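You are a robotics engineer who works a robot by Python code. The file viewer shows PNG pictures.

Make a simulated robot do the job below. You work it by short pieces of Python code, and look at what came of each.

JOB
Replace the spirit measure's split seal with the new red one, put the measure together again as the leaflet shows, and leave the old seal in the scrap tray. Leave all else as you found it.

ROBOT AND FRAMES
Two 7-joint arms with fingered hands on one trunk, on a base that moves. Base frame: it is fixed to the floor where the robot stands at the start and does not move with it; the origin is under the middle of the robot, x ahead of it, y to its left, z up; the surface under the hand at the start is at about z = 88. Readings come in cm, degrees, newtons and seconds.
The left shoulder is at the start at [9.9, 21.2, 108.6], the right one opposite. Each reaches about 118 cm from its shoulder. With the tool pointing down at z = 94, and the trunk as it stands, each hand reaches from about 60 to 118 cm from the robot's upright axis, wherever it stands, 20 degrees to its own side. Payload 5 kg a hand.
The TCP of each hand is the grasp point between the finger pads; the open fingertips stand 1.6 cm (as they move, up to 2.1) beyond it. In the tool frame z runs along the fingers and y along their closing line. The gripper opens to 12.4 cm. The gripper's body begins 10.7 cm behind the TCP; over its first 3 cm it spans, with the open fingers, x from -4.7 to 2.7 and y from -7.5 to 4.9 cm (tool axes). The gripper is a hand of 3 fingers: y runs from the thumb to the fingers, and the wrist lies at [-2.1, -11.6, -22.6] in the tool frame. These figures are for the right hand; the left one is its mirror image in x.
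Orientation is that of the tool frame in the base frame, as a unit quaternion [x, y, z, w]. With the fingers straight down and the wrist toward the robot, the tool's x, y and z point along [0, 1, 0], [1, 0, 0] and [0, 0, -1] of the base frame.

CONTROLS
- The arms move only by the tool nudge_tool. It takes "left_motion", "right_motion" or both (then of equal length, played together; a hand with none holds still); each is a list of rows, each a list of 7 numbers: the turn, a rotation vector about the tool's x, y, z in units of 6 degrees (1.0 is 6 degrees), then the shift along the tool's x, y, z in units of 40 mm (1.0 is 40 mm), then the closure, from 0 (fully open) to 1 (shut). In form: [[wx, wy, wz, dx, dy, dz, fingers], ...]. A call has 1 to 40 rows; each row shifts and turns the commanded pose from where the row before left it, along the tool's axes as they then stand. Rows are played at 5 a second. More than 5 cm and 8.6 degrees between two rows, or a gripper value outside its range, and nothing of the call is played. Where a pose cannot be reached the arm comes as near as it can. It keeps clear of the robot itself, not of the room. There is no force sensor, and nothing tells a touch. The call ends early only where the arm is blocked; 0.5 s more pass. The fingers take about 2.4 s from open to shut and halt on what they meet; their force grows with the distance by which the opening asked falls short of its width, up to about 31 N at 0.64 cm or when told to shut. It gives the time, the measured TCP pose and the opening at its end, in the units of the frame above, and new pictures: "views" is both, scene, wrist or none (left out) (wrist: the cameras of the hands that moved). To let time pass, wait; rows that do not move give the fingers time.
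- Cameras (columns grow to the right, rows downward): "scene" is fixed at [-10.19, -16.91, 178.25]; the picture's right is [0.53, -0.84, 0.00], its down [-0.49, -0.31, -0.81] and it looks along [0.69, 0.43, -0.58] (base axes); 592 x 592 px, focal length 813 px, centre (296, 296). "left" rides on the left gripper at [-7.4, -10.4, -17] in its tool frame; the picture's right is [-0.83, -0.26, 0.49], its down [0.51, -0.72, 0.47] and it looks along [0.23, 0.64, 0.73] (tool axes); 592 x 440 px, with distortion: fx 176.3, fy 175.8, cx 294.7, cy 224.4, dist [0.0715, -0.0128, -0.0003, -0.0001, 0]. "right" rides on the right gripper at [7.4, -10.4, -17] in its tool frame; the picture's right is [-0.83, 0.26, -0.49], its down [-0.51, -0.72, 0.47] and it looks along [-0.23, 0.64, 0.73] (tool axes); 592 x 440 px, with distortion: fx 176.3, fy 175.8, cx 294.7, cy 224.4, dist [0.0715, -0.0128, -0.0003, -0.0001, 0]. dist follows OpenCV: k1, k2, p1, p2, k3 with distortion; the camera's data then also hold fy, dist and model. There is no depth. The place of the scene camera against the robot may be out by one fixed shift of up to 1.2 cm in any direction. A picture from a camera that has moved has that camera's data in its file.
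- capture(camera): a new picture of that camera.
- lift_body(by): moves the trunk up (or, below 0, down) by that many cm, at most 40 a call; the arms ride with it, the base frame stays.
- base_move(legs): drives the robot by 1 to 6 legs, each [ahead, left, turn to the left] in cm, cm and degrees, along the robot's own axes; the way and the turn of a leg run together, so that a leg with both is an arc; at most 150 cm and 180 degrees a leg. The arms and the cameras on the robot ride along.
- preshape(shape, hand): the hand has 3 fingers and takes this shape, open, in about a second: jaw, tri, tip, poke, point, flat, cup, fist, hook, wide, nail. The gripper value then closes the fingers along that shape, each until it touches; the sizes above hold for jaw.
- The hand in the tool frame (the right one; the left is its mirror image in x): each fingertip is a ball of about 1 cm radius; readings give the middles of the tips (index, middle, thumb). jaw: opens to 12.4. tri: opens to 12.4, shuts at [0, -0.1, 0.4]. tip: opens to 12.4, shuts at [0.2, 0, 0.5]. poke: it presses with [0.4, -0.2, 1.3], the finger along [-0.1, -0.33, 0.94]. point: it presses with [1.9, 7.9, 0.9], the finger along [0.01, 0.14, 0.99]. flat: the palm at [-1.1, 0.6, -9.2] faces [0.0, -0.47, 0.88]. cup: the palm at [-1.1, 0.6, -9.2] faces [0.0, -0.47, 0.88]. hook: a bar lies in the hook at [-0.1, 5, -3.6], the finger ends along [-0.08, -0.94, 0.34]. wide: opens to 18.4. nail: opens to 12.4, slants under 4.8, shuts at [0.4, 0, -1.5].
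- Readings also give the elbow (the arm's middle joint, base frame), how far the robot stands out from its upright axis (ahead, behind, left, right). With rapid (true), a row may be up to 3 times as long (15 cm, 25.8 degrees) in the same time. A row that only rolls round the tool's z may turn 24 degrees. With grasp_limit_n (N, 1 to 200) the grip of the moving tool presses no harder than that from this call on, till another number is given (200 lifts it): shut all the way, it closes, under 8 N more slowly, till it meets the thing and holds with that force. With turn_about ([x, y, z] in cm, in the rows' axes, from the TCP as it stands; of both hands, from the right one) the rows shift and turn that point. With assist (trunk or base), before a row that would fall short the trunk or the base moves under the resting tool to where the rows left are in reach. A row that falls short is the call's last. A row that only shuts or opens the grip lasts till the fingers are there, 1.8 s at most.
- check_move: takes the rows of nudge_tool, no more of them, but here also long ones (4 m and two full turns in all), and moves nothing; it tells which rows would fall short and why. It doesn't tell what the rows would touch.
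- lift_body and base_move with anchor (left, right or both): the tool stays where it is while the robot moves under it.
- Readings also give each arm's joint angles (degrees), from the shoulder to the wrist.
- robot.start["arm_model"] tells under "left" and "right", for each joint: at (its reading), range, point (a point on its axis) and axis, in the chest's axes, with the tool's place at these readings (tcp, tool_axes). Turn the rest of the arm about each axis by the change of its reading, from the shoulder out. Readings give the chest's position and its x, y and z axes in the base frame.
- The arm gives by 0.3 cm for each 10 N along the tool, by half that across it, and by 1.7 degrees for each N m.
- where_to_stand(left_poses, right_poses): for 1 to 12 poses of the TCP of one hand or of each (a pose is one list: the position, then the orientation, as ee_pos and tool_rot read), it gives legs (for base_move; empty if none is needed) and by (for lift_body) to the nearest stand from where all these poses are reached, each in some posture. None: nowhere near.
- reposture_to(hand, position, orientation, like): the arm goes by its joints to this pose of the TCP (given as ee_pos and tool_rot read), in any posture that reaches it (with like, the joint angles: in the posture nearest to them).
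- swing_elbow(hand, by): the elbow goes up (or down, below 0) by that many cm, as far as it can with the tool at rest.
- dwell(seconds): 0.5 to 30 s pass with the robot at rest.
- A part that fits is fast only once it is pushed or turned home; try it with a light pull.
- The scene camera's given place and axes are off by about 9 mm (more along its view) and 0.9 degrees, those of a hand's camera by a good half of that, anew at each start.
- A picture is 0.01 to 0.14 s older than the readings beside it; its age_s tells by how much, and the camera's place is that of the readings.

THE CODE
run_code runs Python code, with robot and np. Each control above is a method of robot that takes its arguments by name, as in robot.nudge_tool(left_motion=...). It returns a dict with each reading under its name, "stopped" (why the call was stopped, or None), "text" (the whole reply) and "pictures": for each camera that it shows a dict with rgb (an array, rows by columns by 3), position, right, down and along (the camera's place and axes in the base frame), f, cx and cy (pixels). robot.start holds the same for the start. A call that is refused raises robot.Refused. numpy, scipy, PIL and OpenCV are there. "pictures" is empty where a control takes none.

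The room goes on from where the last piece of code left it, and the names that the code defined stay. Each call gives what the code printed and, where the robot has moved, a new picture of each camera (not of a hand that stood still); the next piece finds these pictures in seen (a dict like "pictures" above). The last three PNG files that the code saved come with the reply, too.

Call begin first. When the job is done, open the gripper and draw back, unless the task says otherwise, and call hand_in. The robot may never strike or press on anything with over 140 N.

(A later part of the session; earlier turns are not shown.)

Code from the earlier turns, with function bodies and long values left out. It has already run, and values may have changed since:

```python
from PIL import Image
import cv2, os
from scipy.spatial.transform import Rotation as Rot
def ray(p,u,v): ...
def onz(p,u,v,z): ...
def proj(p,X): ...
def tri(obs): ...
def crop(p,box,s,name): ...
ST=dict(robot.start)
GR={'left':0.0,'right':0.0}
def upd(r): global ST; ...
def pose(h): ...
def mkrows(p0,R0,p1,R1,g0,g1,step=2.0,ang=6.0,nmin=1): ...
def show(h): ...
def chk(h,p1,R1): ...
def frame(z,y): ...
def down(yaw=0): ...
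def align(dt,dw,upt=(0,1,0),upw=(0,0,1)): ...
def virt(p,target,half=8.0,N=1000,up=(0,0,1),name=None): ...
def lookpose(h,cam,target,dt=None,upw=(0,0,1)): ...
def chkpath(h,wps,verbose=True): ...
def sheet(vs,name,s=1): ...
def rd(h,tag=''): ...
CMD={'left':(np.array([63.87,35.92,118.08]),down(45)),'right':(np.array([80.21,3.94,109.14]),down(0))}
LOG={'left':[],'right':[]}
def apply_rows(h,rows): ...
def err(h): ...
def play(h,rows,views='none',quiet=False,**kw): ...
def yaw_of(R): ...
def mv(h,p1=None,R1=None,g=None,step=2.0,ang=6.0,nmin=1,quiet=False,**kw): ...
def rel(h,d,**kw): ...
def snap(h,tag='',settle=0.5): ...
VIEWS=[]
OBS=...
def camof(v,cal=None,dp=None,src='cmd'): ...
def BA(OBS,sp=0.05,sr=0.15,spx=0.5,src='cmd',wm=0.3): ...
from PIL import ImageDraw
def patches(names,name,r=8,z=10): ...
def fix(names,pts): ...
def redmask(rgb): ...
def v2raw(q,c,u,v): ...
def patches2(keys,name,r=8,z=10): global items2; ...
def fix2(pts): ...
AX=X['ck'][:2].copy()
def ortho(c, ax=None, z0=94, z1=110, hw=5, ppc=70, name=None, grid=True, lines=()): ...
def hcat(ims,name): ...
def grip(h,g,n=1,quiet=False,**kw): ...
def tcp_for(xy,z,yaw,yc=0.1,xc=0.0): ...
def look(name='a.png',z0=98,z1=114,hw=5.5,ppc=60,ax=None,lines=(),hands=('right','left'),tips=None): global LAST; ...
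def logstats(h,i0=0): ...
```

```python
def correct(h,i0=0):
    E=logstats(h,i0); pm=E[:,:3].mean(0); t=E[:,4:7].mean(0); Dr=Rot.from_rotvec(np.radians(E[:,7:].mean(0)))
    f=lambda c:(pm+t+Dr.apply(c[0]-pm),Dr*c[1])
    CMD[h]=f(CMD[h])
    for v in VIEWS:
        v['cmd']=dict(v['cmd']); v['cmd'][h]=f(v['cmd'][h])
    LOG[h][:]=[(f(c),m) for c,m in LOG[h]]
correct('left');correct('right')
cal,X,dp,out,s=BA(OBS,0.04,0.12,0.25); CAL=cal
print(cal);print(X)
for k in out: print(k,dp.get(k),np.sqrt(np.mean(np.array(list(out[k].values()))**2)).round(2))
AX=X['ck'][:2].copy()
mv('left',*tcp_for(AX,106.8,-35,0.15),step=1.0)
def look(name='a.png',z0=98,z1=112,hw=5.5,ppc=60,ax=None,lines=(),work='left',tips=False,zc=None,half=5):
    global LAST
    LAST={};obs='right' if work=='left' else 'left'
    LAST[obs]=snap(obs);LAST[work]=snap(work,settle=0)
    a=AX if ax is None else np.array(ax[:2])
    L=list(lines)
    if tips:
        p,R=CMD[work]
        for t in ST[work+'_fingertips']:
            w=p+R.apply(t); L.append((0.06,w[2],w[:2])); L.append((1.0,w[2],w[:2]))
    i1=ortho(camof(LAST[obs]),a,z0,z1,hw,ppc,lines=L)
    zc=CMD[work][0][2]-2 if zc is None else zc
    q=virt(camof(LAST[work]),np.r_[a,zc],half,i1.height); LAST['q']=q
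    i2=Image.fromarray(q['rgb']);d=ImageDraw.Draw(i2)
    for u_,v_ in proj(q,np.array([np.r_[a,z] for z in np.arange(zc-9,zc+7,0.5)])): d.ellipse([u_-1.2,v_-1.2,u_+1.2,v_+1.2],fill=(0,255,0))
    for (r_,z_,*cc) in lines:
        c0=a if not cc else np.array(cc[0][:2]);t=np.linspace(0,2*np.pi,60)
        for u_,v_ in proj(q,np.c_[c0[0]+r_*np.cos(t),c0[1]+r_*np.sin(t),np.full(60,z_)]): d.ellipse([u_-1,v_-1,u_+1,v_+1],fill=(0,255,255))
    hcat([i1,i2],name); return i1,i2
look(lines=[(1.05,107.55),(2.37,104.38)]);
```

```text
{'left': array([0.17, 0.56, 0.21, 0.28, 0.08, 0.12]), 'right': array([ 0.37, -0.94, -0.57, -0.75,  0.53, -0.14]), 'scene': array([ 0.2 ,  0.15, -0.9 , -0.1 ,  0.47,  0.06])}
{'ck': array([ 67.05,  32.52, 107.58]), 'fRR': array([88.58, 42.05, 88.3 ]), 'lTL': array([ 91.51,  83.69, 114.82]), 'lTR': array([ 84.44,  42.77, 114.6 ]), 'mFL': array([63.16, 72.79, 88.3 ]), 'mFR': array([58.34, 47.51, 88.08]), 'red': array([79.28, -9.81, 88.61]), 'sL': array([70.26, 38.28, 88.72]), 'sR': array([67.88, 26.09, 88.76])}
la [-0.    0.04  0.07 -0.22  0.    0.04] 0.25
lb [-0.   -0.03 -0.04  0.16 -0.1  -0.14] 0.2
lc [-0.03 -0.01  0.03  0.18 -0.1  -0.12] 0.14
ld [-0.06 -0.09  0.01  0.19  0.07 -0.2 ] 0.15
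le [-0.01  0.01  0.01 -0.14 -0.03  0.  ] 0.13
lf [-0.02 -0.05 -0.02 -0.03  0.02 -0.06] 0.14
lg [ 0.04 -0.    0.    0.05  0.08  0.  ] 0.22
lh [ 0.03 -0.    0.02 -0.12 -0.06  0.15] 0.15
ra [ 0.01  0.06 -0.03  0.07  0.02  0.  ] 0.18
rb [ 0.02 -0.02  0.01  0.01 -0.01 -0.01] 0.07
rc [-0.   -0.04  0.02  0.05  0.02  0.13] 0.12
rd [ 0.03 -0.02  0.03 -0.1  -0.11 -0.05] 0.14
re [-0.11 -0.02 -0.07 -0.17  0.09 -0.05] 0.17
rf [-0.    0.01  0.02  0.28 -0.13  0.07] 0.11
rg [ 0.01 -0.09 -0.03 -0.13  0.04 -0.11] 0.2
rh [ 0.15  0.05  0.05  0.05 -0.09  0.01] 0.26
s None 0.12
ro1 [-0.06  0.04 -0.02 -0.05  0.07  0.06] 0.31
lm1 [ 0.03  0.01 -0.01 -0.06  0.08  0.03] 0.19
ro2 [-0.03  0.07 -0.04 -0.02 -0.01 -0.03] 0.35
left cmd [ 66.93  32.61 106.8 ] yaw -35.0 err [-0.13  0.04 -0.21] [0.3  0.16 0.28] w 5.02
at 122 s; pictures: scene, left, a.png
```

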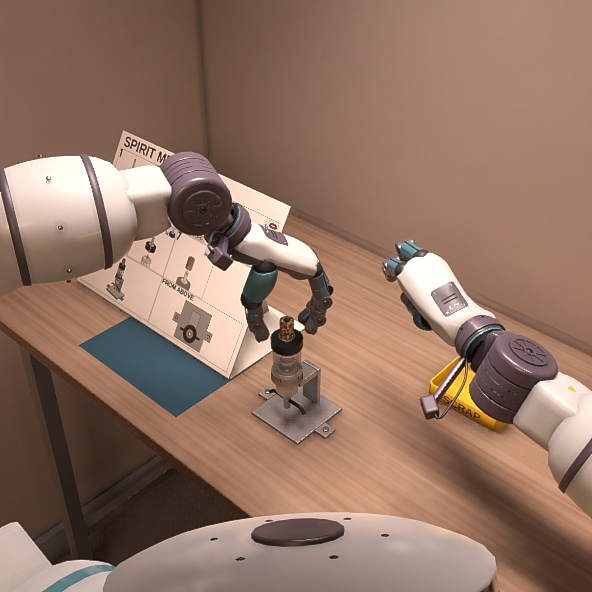

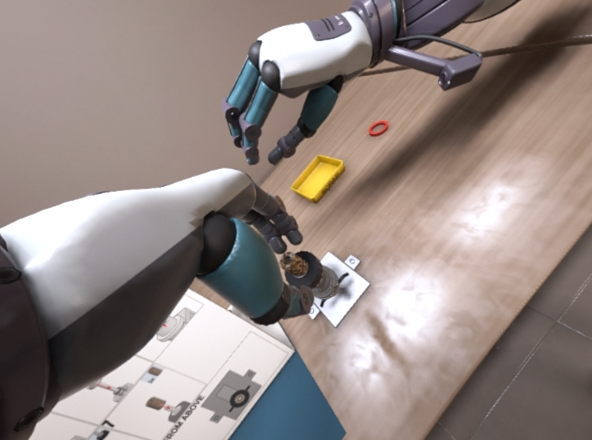

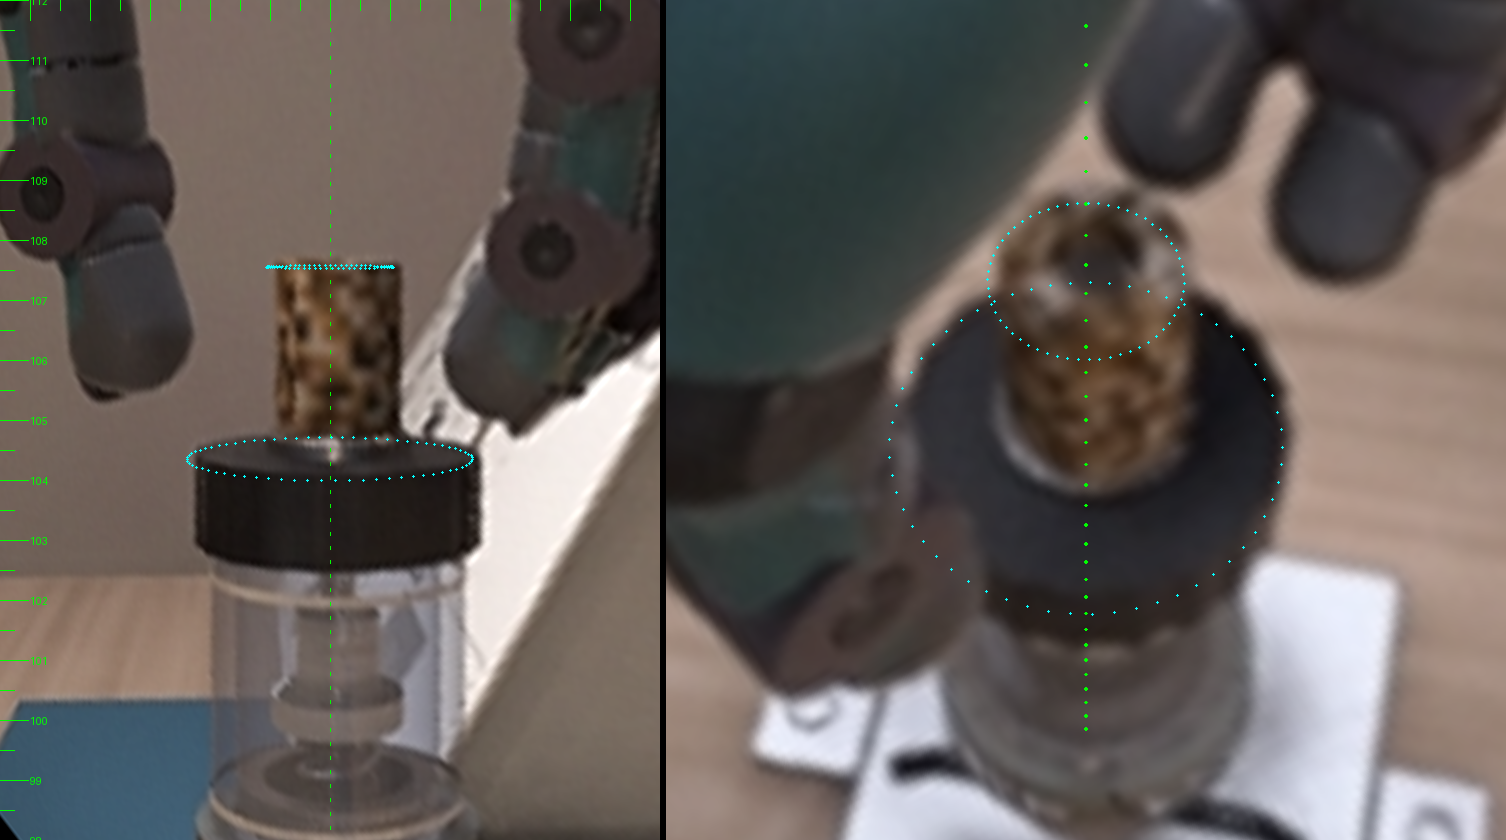

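```python
AXL=AX+np.array([0.1,-0.06])
mv('left',*tcp_for(AXL,106.8,-35,0.15))
grip('left',0.75,1)
grip('left',1.0,1,grasp_limit_n=15)
upd(robot.dwell(seconds=0.5)); print(ST['left_fingertips'],ST['left_gripper_width'])
look('a.png',ax=AXL); REF_cork=dict(LAST); GRASP_cork=CMD['left']
for i in range(3):
    rel('left',[0,0,0.3],step=0.15)
look('b.png',ax=AXL);
```

```text
left cmd [ 67.03  32.55 106.8 ] yaw -35.0 err [-0.21 -0.   -0.13] [0.3  0.16 0.28] w 5.02
left g 0.75 w 2.99 tips [[-1.21, 2.4, 0.47], [1.18, 2.41, 0.48], [-0.07, -2.4, 0.34]] err [-0.2   0.01 -0.14] [0.3  0.16 0.28]
left g 1.0 w 1.23 tips [[-1.21, 1.21, 0.44], [1.24, 1.5, 0.49], [0.03, -1.69, 0.33]] err [-0.18 -0.04 -0.15] [0.41 0.21 0.03]
[[-1.21, 1.21, 0.44], [1.24, 1.5, 0.49], [-0.07, -1.73, 0.2]] 1.24
left cmd [ 67.03  32.55 107.1 ] yaw -35.0 err [-0.17 -0.02 -0.41] [0.2  0.36 0.03] w 1.16
left cmd [ 67.03  32.55 107.4 ] yaw -35.0 err [-0.09 -0.   -0.06] [0.41 0.21 0.18] w 0.98
left cmd [ 67.03  32.55 107.7 ] yaw -35.0 err [-0.12  0.01 -0.08] [0.25 0.26 0.18] w 1.1
at 130 s; pictures: scene, left, a.png, b.png
```

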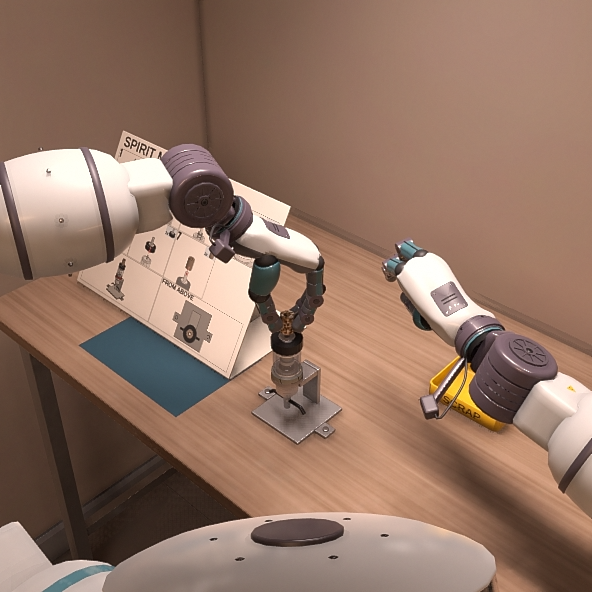

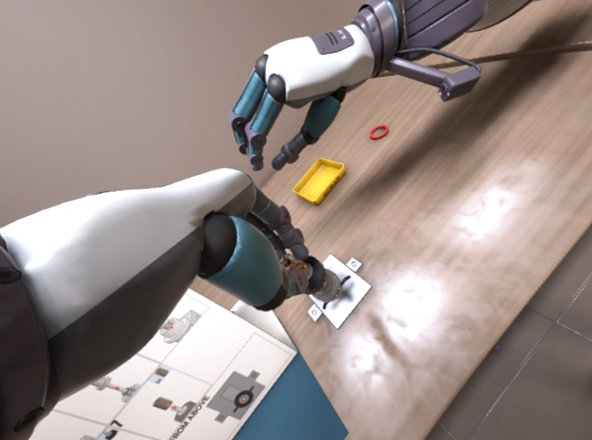

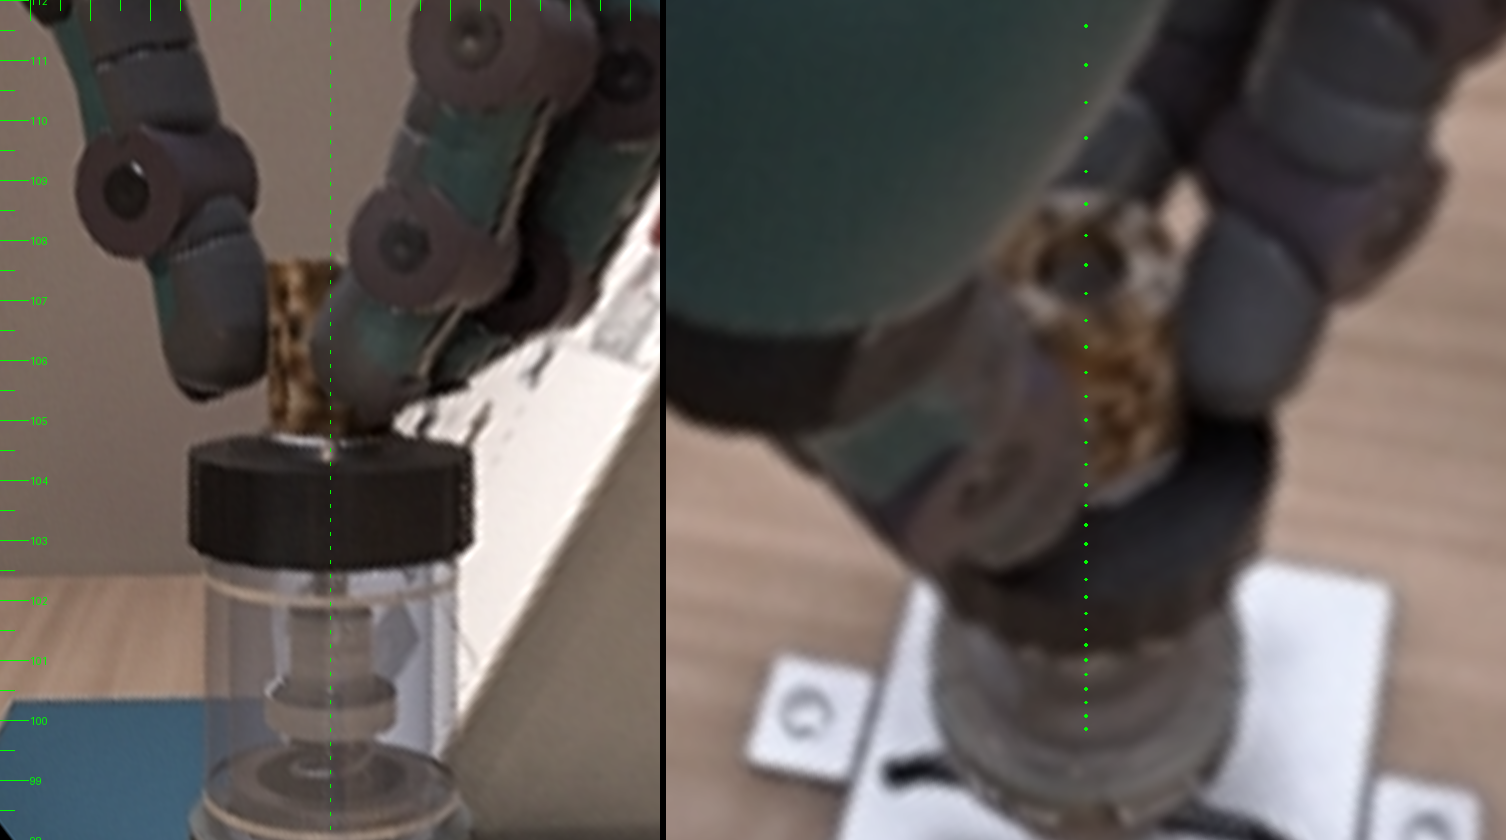

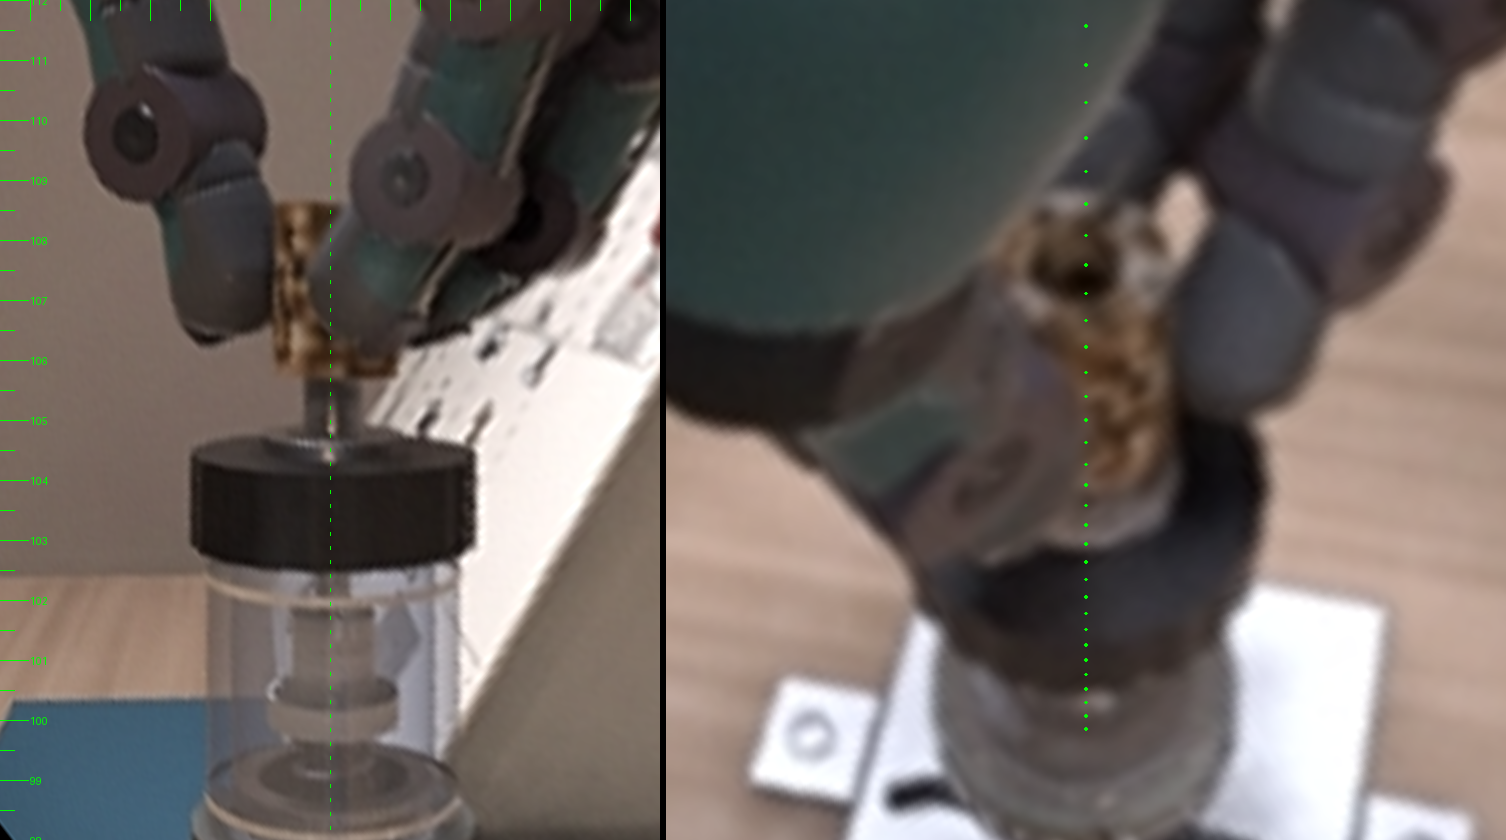

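```python
rel('left',[0,0,2.6],step=0.4)
look('a.png',ax=AXL,z0=100,z1=114); REF_cork_up=dict(LAST)
```

```text
left cmd [ 67.03  32.55 110.3 ] yaw -35.0 err [-0.18 -0.13 -0.16] [0.25 0.26 0.18] w 1.05
at 133 s; pictures: scene, left, a.png
```

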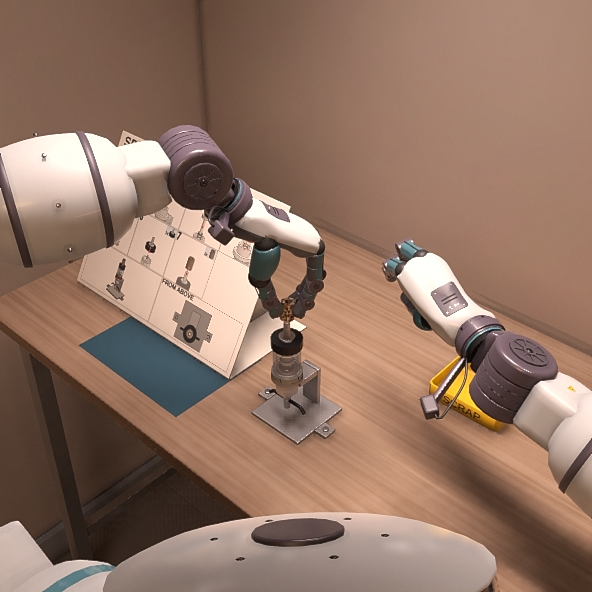

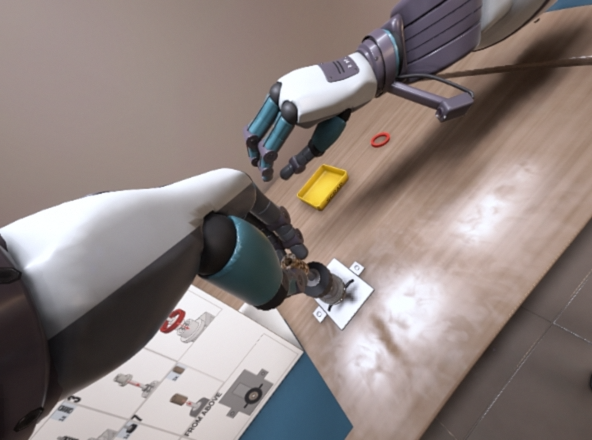

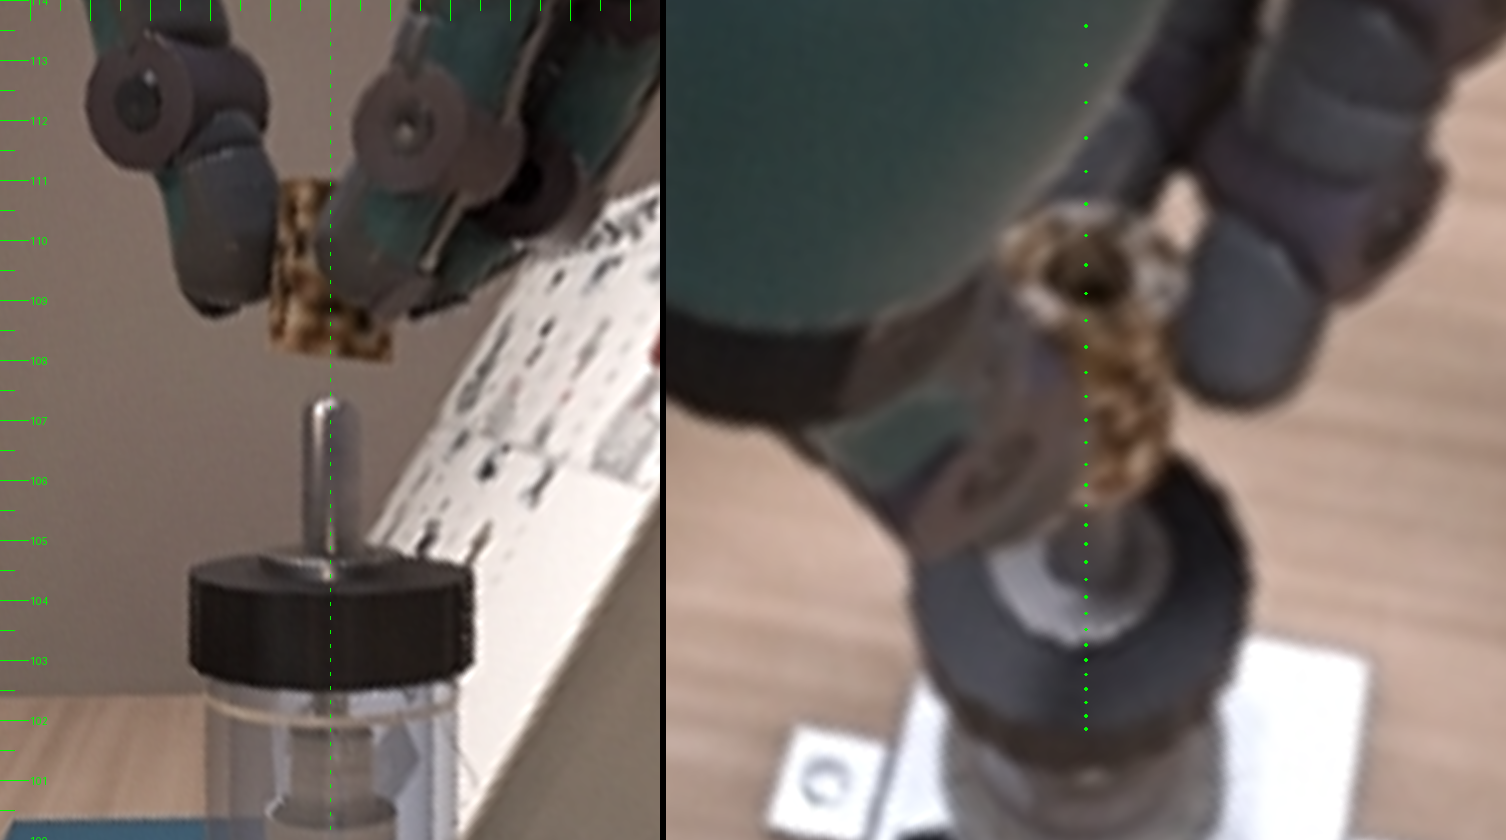

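```python
mu=(X['mFL']-X['mFR'])[:2];mu/=np.linalg.norm(mu);mw=np.array([mu[1],-mu[0]])
def matpt(s_,t=5): return X['mFR'][:2]+s_*mu+t*mw
PC=matpt(20);PCAP=matpt(12.5);PG=matpt(4.5);print(PC,PCAP,PG)
rel('left',[0,0,3],step=1)
mv('left',*tcp_for(PC,108,-35,0.15),step=2)
mv('left',*tcp_for(PC,91.3,-35,0.15),step=1.5); show('left')
look('a.png',ax=PC,z0=85,z1=97,lines=[(1.05,88.1)]);
```

```text
[67.   66.22] [65.59 58.85] [64.09 51.  ]
left cmd [ 67.03  32.55 113.3 ] yaw -35.0 err [0.15 0.01 0.04] [0.25 0.26 0.18] w 1.05
left cmd [ 66.88  66.31 108.  ] yaw -35.0 err [-0.06 -0.11 -0.  ] [0.   0.   0.18] w 1.14
left cmd [66.88 66.31 91.3 ] yaw -35.0 err [0.   0.01 0.  ] [0.15 0.21 0.03] w 1.11
left pos [66.88 66.32 91.3 ] z [-0.  0. -1.] y [ 0.82 -0.57 -0.  ] w 1.11 J [11.3, 93.6, 27.9, 85.4, 117.0, -64.5, -42.7] el [14.81, 68.73, 111.24] stop None
at 141 s; pictures: scene, left, a.png
```

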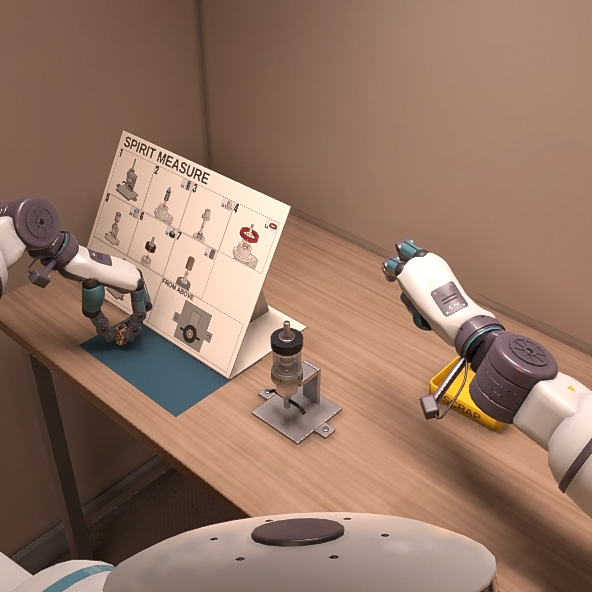

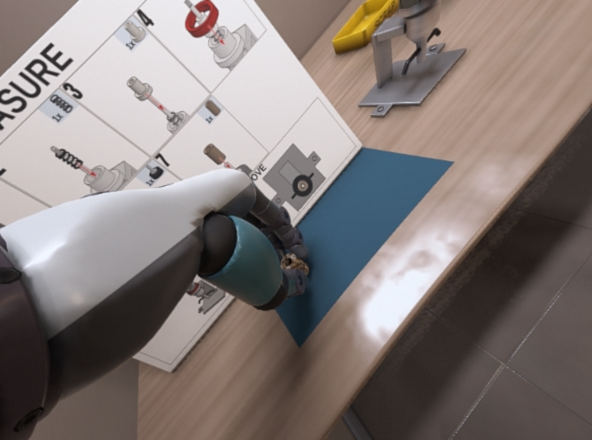

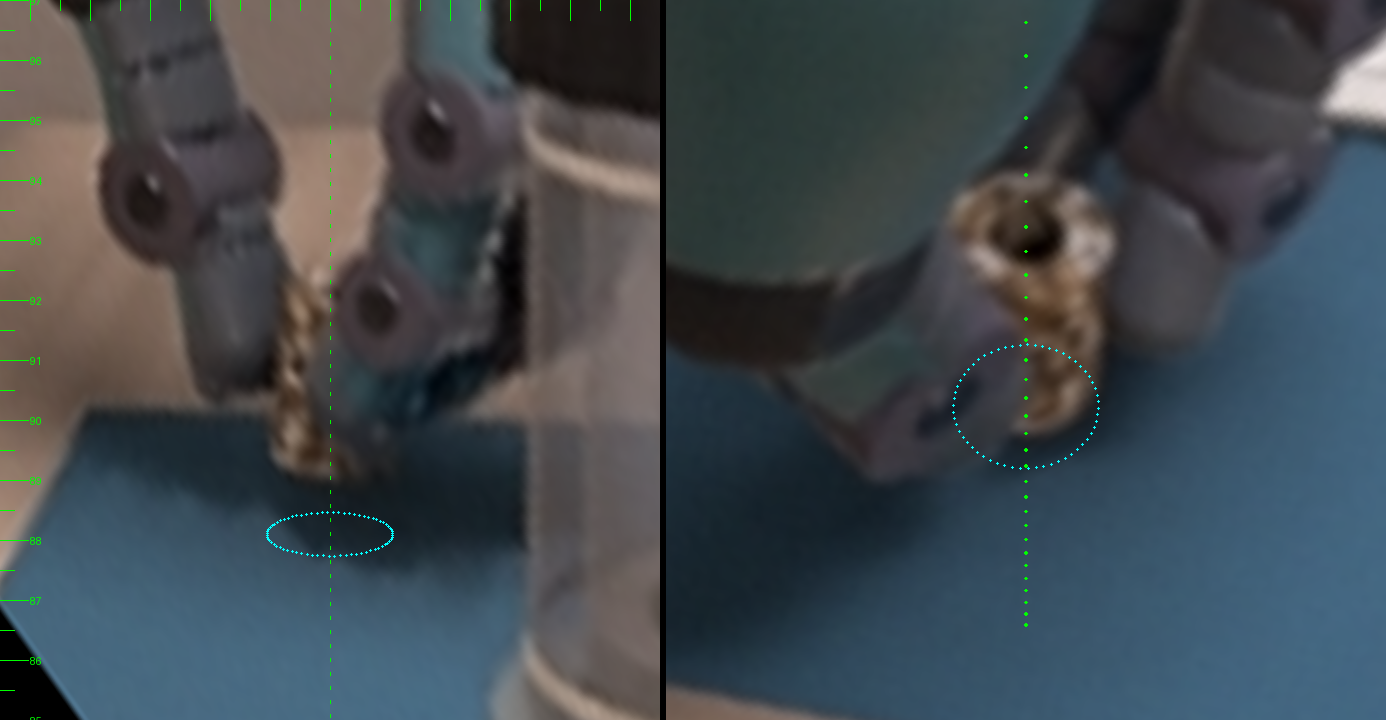

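```python
ims=[]
for z in(90.6,90.35,90.15):
    mv('left',*tcp_for(PC,z,-35,0.15),step=0.3)
    v=snap('right'); ims.append(ortho(camof(v),PC,86,94,3,60,lines=[(1.05,88.1)]))
    print(ST['left_fingertips'])
hcat(ims,'a.png')
look('b.png',ax=PC,z0=85,z1=97,lines=[(1.05,88.1)]);
```

```text
left cmd [66.88 66.31 90.6 ] yaw -35.0 err [ 0.01 -0.1   0.02] [0.3  0.16 0.03] w 1.11
[[-1.21, 1.18, 0.59], [1.33, 1.4, 0.46], [0.12, -1.72, 0.26]]
left cmd [66.88 66.31 90.35] yaw -35.0 err [-0.18  0.06  0.09] [0.3  0.16 0.03] w 1.11
[[-1.21, 1.18, 0.59], [1.33, 1.4, 0.46], [0.12, -1.72, 0.26]]
left cmd [66.88 66.31 90.15] yaw -35.0 err [-0.02  0.    0.09] [0.3  0.16 0.03] w 1.11
[[-1.21, 1.18, 0.59], [1.33, 1.4, 0.46], [0.12, -1.72, 0.26]]
at 145 s; pictures: scene, left, a.png, b.png
```

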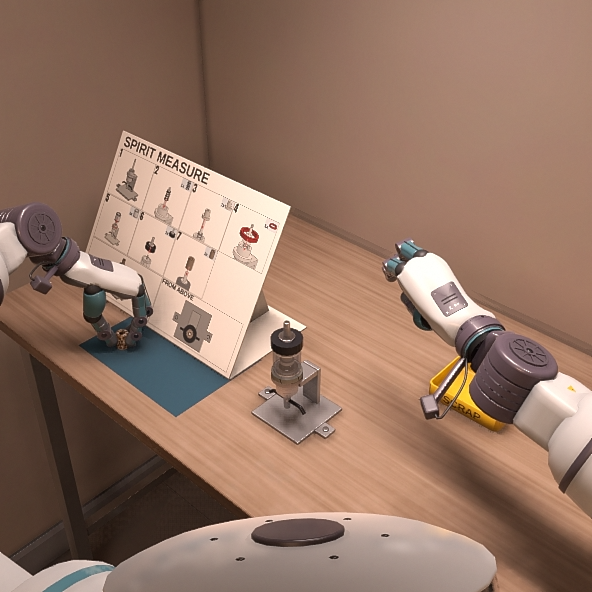

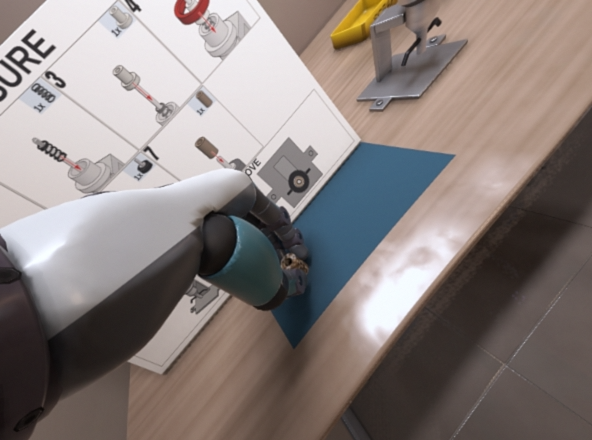

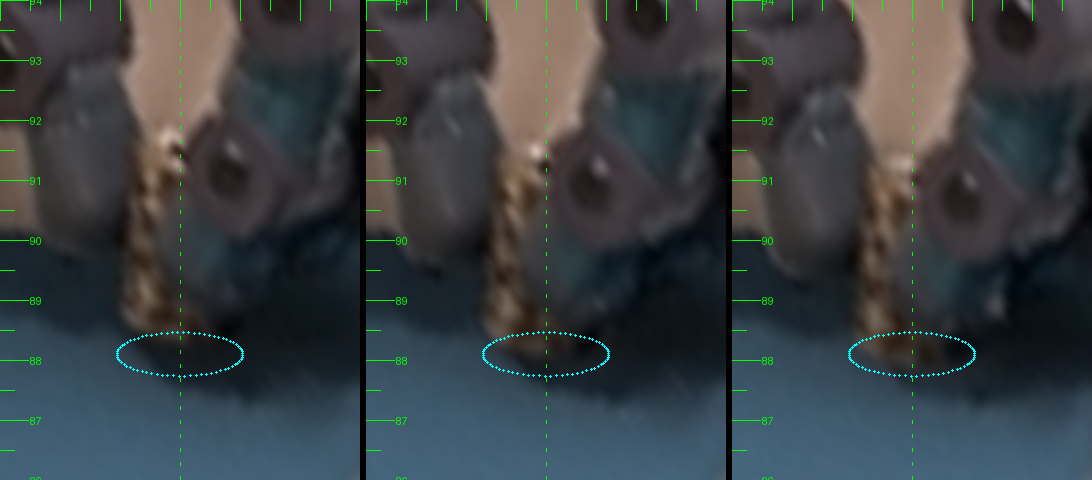

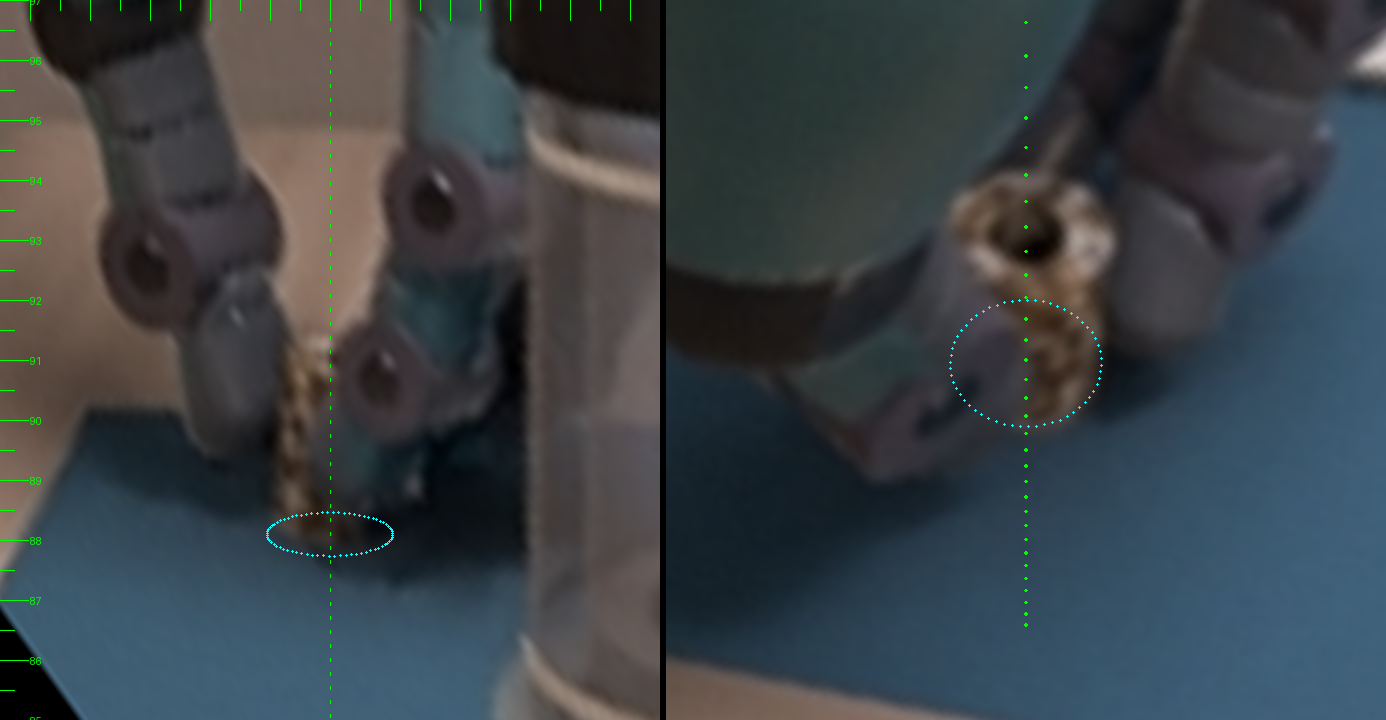

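```python
def dz_meas(v0,v1,pts,half=2.0):
    # true z travel of the camera minus the commanded one, from landmarks
    res=[]
    for P_ in pts:
        a=virt(camof(v0),P_,half,128);c1=camof(v1)
        best=[]
        g0=cv2.cvtColor(a['rgb'],cv2.COLOR_RGB2GRAY).astype(np.float32)
        b=virt(c1,P_,half,128);g1=cv2.cvtColor(b['rgb'],cv2.COLOR_RGB2GRAY).astype(np.float32)
        W=np.eye(2,3,dtype=np.float32)
        try:
            _,W=cv2.findTransformECC(g0,g1,W,cv2.MOTION_TRANSLATION,(3,100,1e-5),None,3)
            res.append(W[:,2]*2*half/128)
        except Exception as e: res.append([np.nan]*2)
    return np.array(res).ravel()
v0=LAST['left'];ims=[]
for z in(89.95,89.75):
    mv('left',*tcp_for(PC,z,-35,0.15),step=0.3)
    v=snap('right'); ims.append(ortho(camof(v),PC,86,94,3,60,lines=[(1.05,88.1)]))
    v1=snap('left',settle=0); print(dz_meas(v0,v1,[X['mFL'],X['mFR'],X['sL']]),ST['left_fingertips'])
    ims.append(Image.fromarray(virt(camof(v1),np.r_[PC,z-2],4,480)['rgb']))
hcat(ims,'a.png')
```

```text
left cmd [66.88 66.31 89.95] yaw -35.0 err [-0.04 -0.01  0.26] [0.26 0.   0.03] w 1.04
[0.01 0.08 0.   0.08 0.01 0.11] [[-1.25, 1.06, 0.45], [1.15, 1.44, 0.47], [0.12, -1.72, 0.26]]
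left cmd [66.88 66.31 89.75] yaw -35.0 err [-0.06 -0.01  0.38] [ 0.11 -0.2   0.18] w 1.12
[ 0.05  0.15 -0.03  0.15 -0.02  0.22] [[-1.25, 1.06, 0.45], [1.15, 1.44, 0.47], [0.12, -1.72, 0.26]]
at 147 s; pictures: scene, a.png
```

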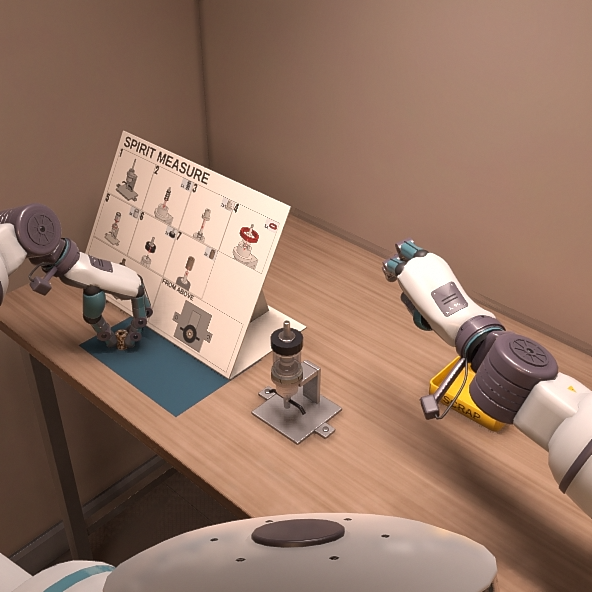

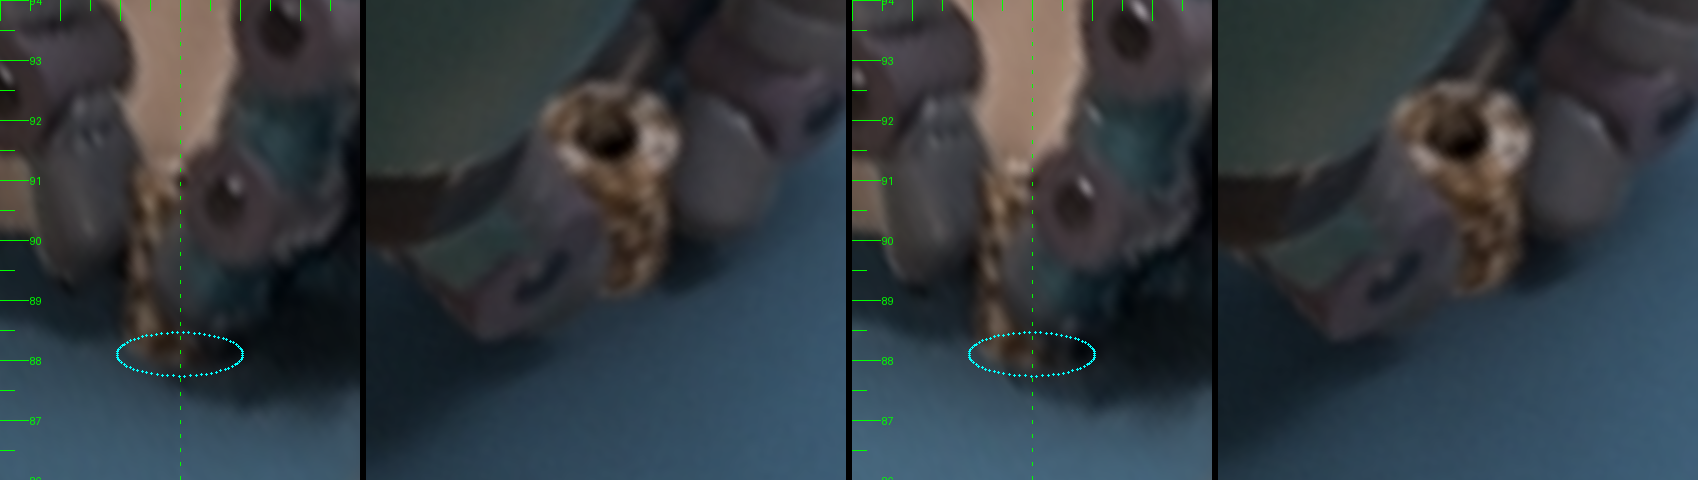

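```python
mv('left',*tcp_for(PC,90.1,-35,0.15),step=0.3)
play('left',[[0,0,0,0,0,0,g] for g in(0.92,0.88,0.85,0.82,0.78,0.74,0.7,0.65,0.6)])
v=snap('left');a=Image.fromarray(virt(camof(v),np.r_[PC,89.5],4,600)['rgb'])
rel('left',[0,0,6],step=1)
v=snap('left');CORKV=[v];b=Image.fromarray(virt(camof(v),np.r_[PC,89.5],4,600)['rgb'])
hcat([a,b],'a.png')
```

```text
left cmd [66.88 66.31 90.1 ] yaw -35.0 err [-0.13 -0.07  0.2 ] [0.2  0.11 0.18] w 1.09
left cmd [66.88 66.31 90.1 ] yaw -35.0 err [-0.11 -0.08  0.15] [0.2  0.11 0.18] w 4.91
left cmd [66.88 66.31 96.1 ] yaw -35.0 err [-0.12 -0.04 -0.03] [0.2  0.11 0.18] w 4.9
at 154 s; pictures: scene, left, a.png
```

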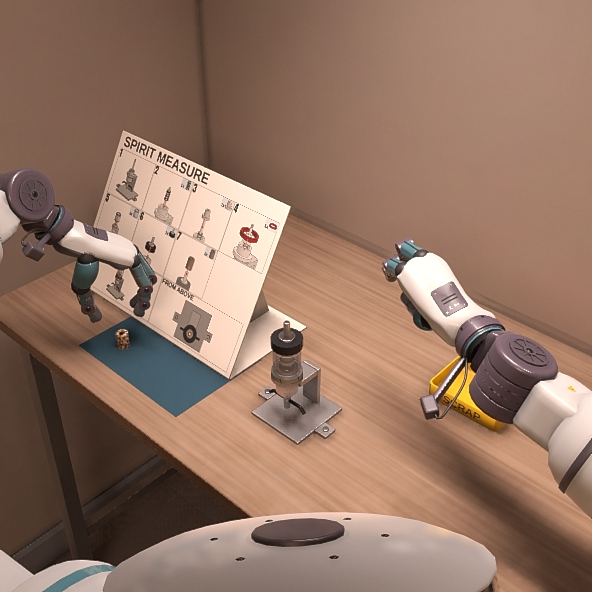

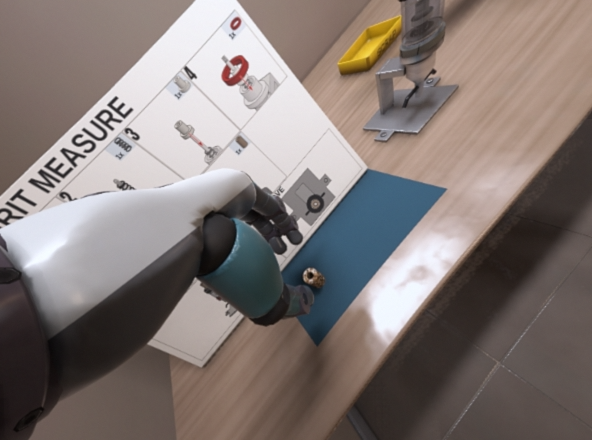

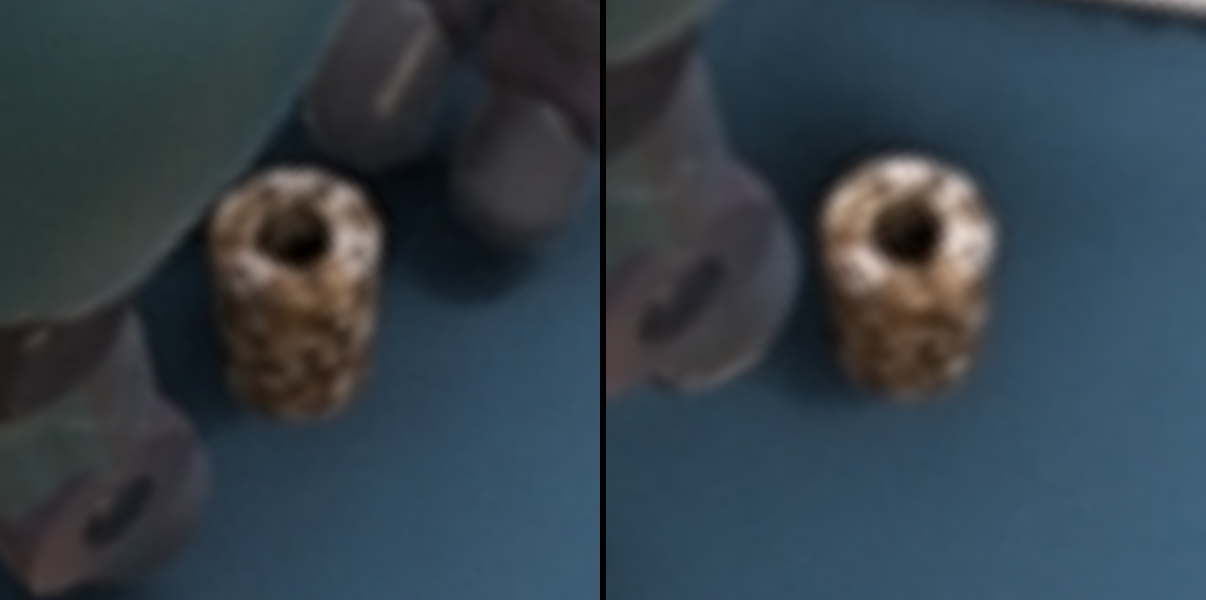

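```python
mv('left',[64,62,114],down(-35),g=0.42)
mv('left',*tcp_for(AXL,113,-65,0.06))
mv('left',*tcp_for(AXL,104.1,-65,0.06),step=1.0); show('left')
look('a.png',ax=AXL,z0=97,z1=111,lines=[(2.37,104.4)],tips=True,zc=104);
```

```text
left cmd [ 64.  62. 114.] yaw -35.0 err [-0.13 -0.15 -0.01] [0.26 0.   0.18] w 7.04
left cmd [ 67.13  32.52 113.  ] yaw -65.0 err [-0.15 -0.12 -0.04] [ 0.25 -0.06  0.07] w 7.05
left cmd [ 67.13  32.52 104.1 ] yaw -65.0 err [-0.08 -0.08 -0.07] [0.11 0.02 0.07] w 7.05
left pos [ 67.05  32.44 104.03] z [-0.  0. -1.] y [ 0.42 -0.91 -0.  ] w 7.05 J [3.3, 115.0, 41.2, 105.6, 134.3, -59.8, -40.5] el [24.58, 63.4, 125.62] stop None
at 163 s; pictures: scene, left, a.png
```

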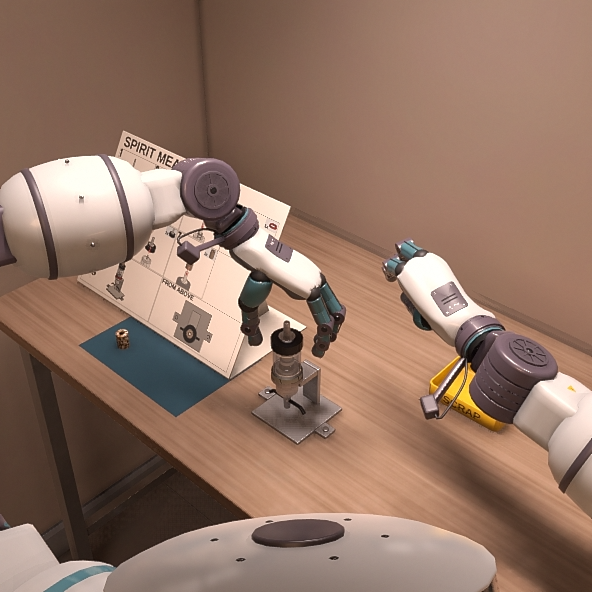

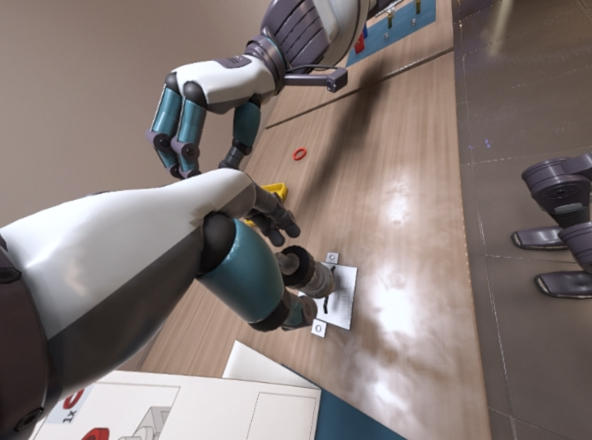

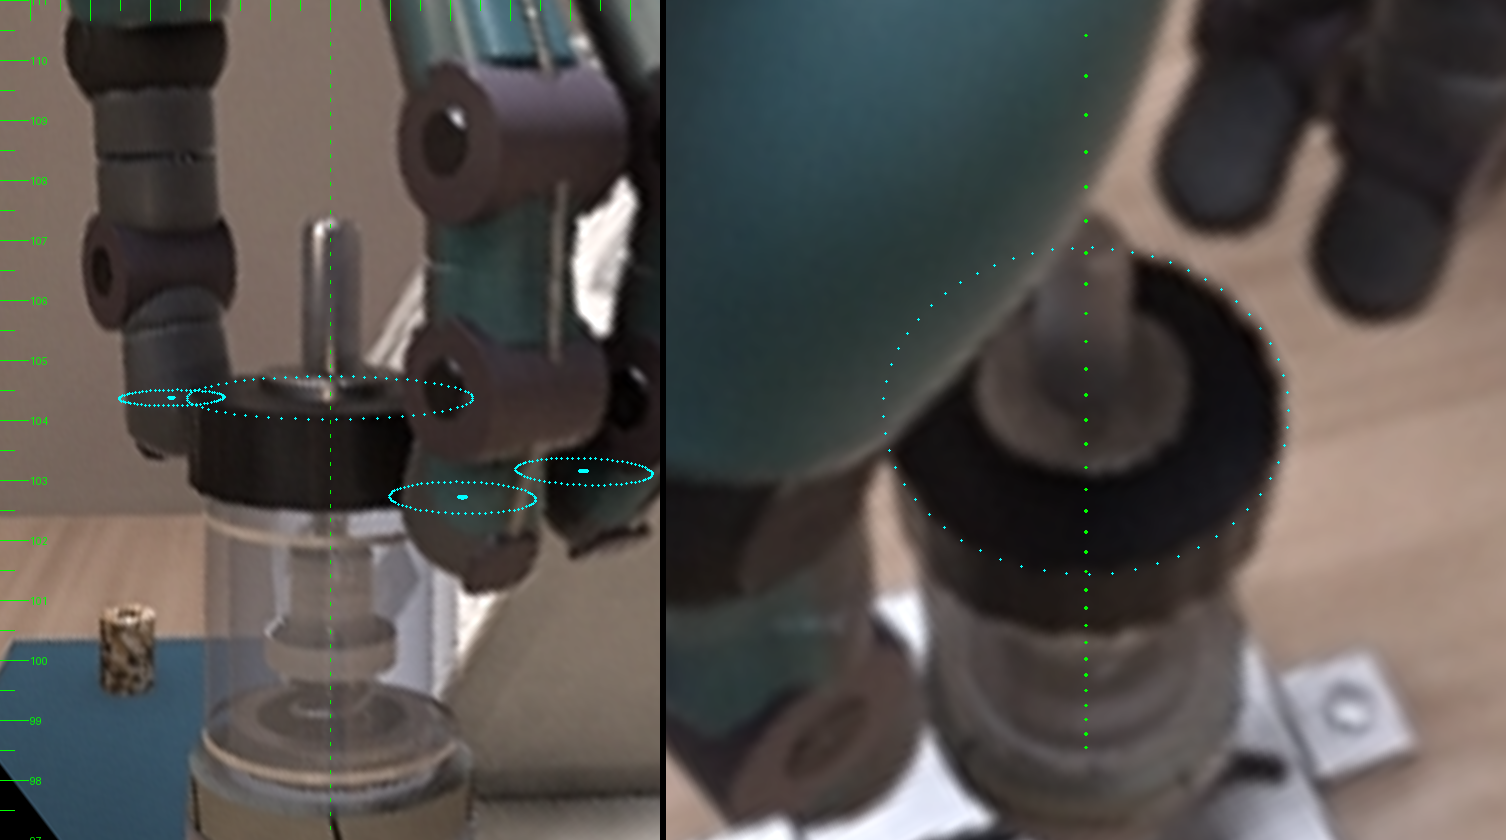

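```python
def turn(h,ax,yaw1,dz=0,yc=0.06,xc=0,ang=5.0,**kw):
    p0,R0=CMD[h];y0=yaw_of(R0);z0=p0[2];n=int(np.ceil(abs(yaw1-y0)/ang));rows=[]
    for i in range(1,n+1):
        p1,R1=tcp_for(ax,z0+dz*i/n,y0+(yaw1-y0)*i/n,yc,xc)
        rows+=mkrows(p0,R0,p1,R1,GR[h],GR[h],5,8.5);p0,R0=p1,R1
    return play(h,rows,**kw)
grip('left',0.56,1)
grip('left',1.0,1,grasp_limit_n=22)
upd(robot.dwell(seconds=0.5)); print(ST['left_fingertips'],ST['left_gripper_width'])
look('a.png',ax=AXL,z0=97,z1=111,lines=[(2.37,104.4)],zc=104); REF_cap0=dict(LAST)
turn('left',AXL,-45); turn('left',AXL,-25); print(ST['left_fingertips'])
look('b.png',ax=AXL,z0=97,z1=111,lines=[(2.37,104.4)],zc=104);
```

```text
left g 0.56 w 5.37 tips [[-1.31, 3.57, 0.54], [1.16, 3.62, 0.42], [-0.01, -3.61, 0.34]] err [-0.07 -0.09 -0.02] [ 0.14 -0.09  0.18]
left g 1.0 w 3.73 tips [[-1.11, 2.56, 0.51], [1.28, 2.69, 0.35], [-0.03, -3.24, 0.25]] err [-0.08 -0.11 -0.04] [0.11 0.02 0.18]
[[-1.15, 2.47, 0.48], [1.28, 2.69, 0.35], [-0.03, -3.24, 0.25]] 3.64
left cmd [ 67.11  32.51 104.1 ] yaw -45.0 err [ 0.02 -0.1  -0.16] [ 0.15 -0.06  0.03] w 3.64
left cmd [ 67.1   32.49 104.1 ] yaw -25.0 err [ 0.04 -0.04 -0.19] [-0.09  0.35 -0.  ] w 3.6
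[[-1.19, 2.49, 0.5], [1.28, 2.7, 0.49], [0.0, -3.13, 0.38]]
at 169 s; pictures: scene, left, a.png, b.png
```

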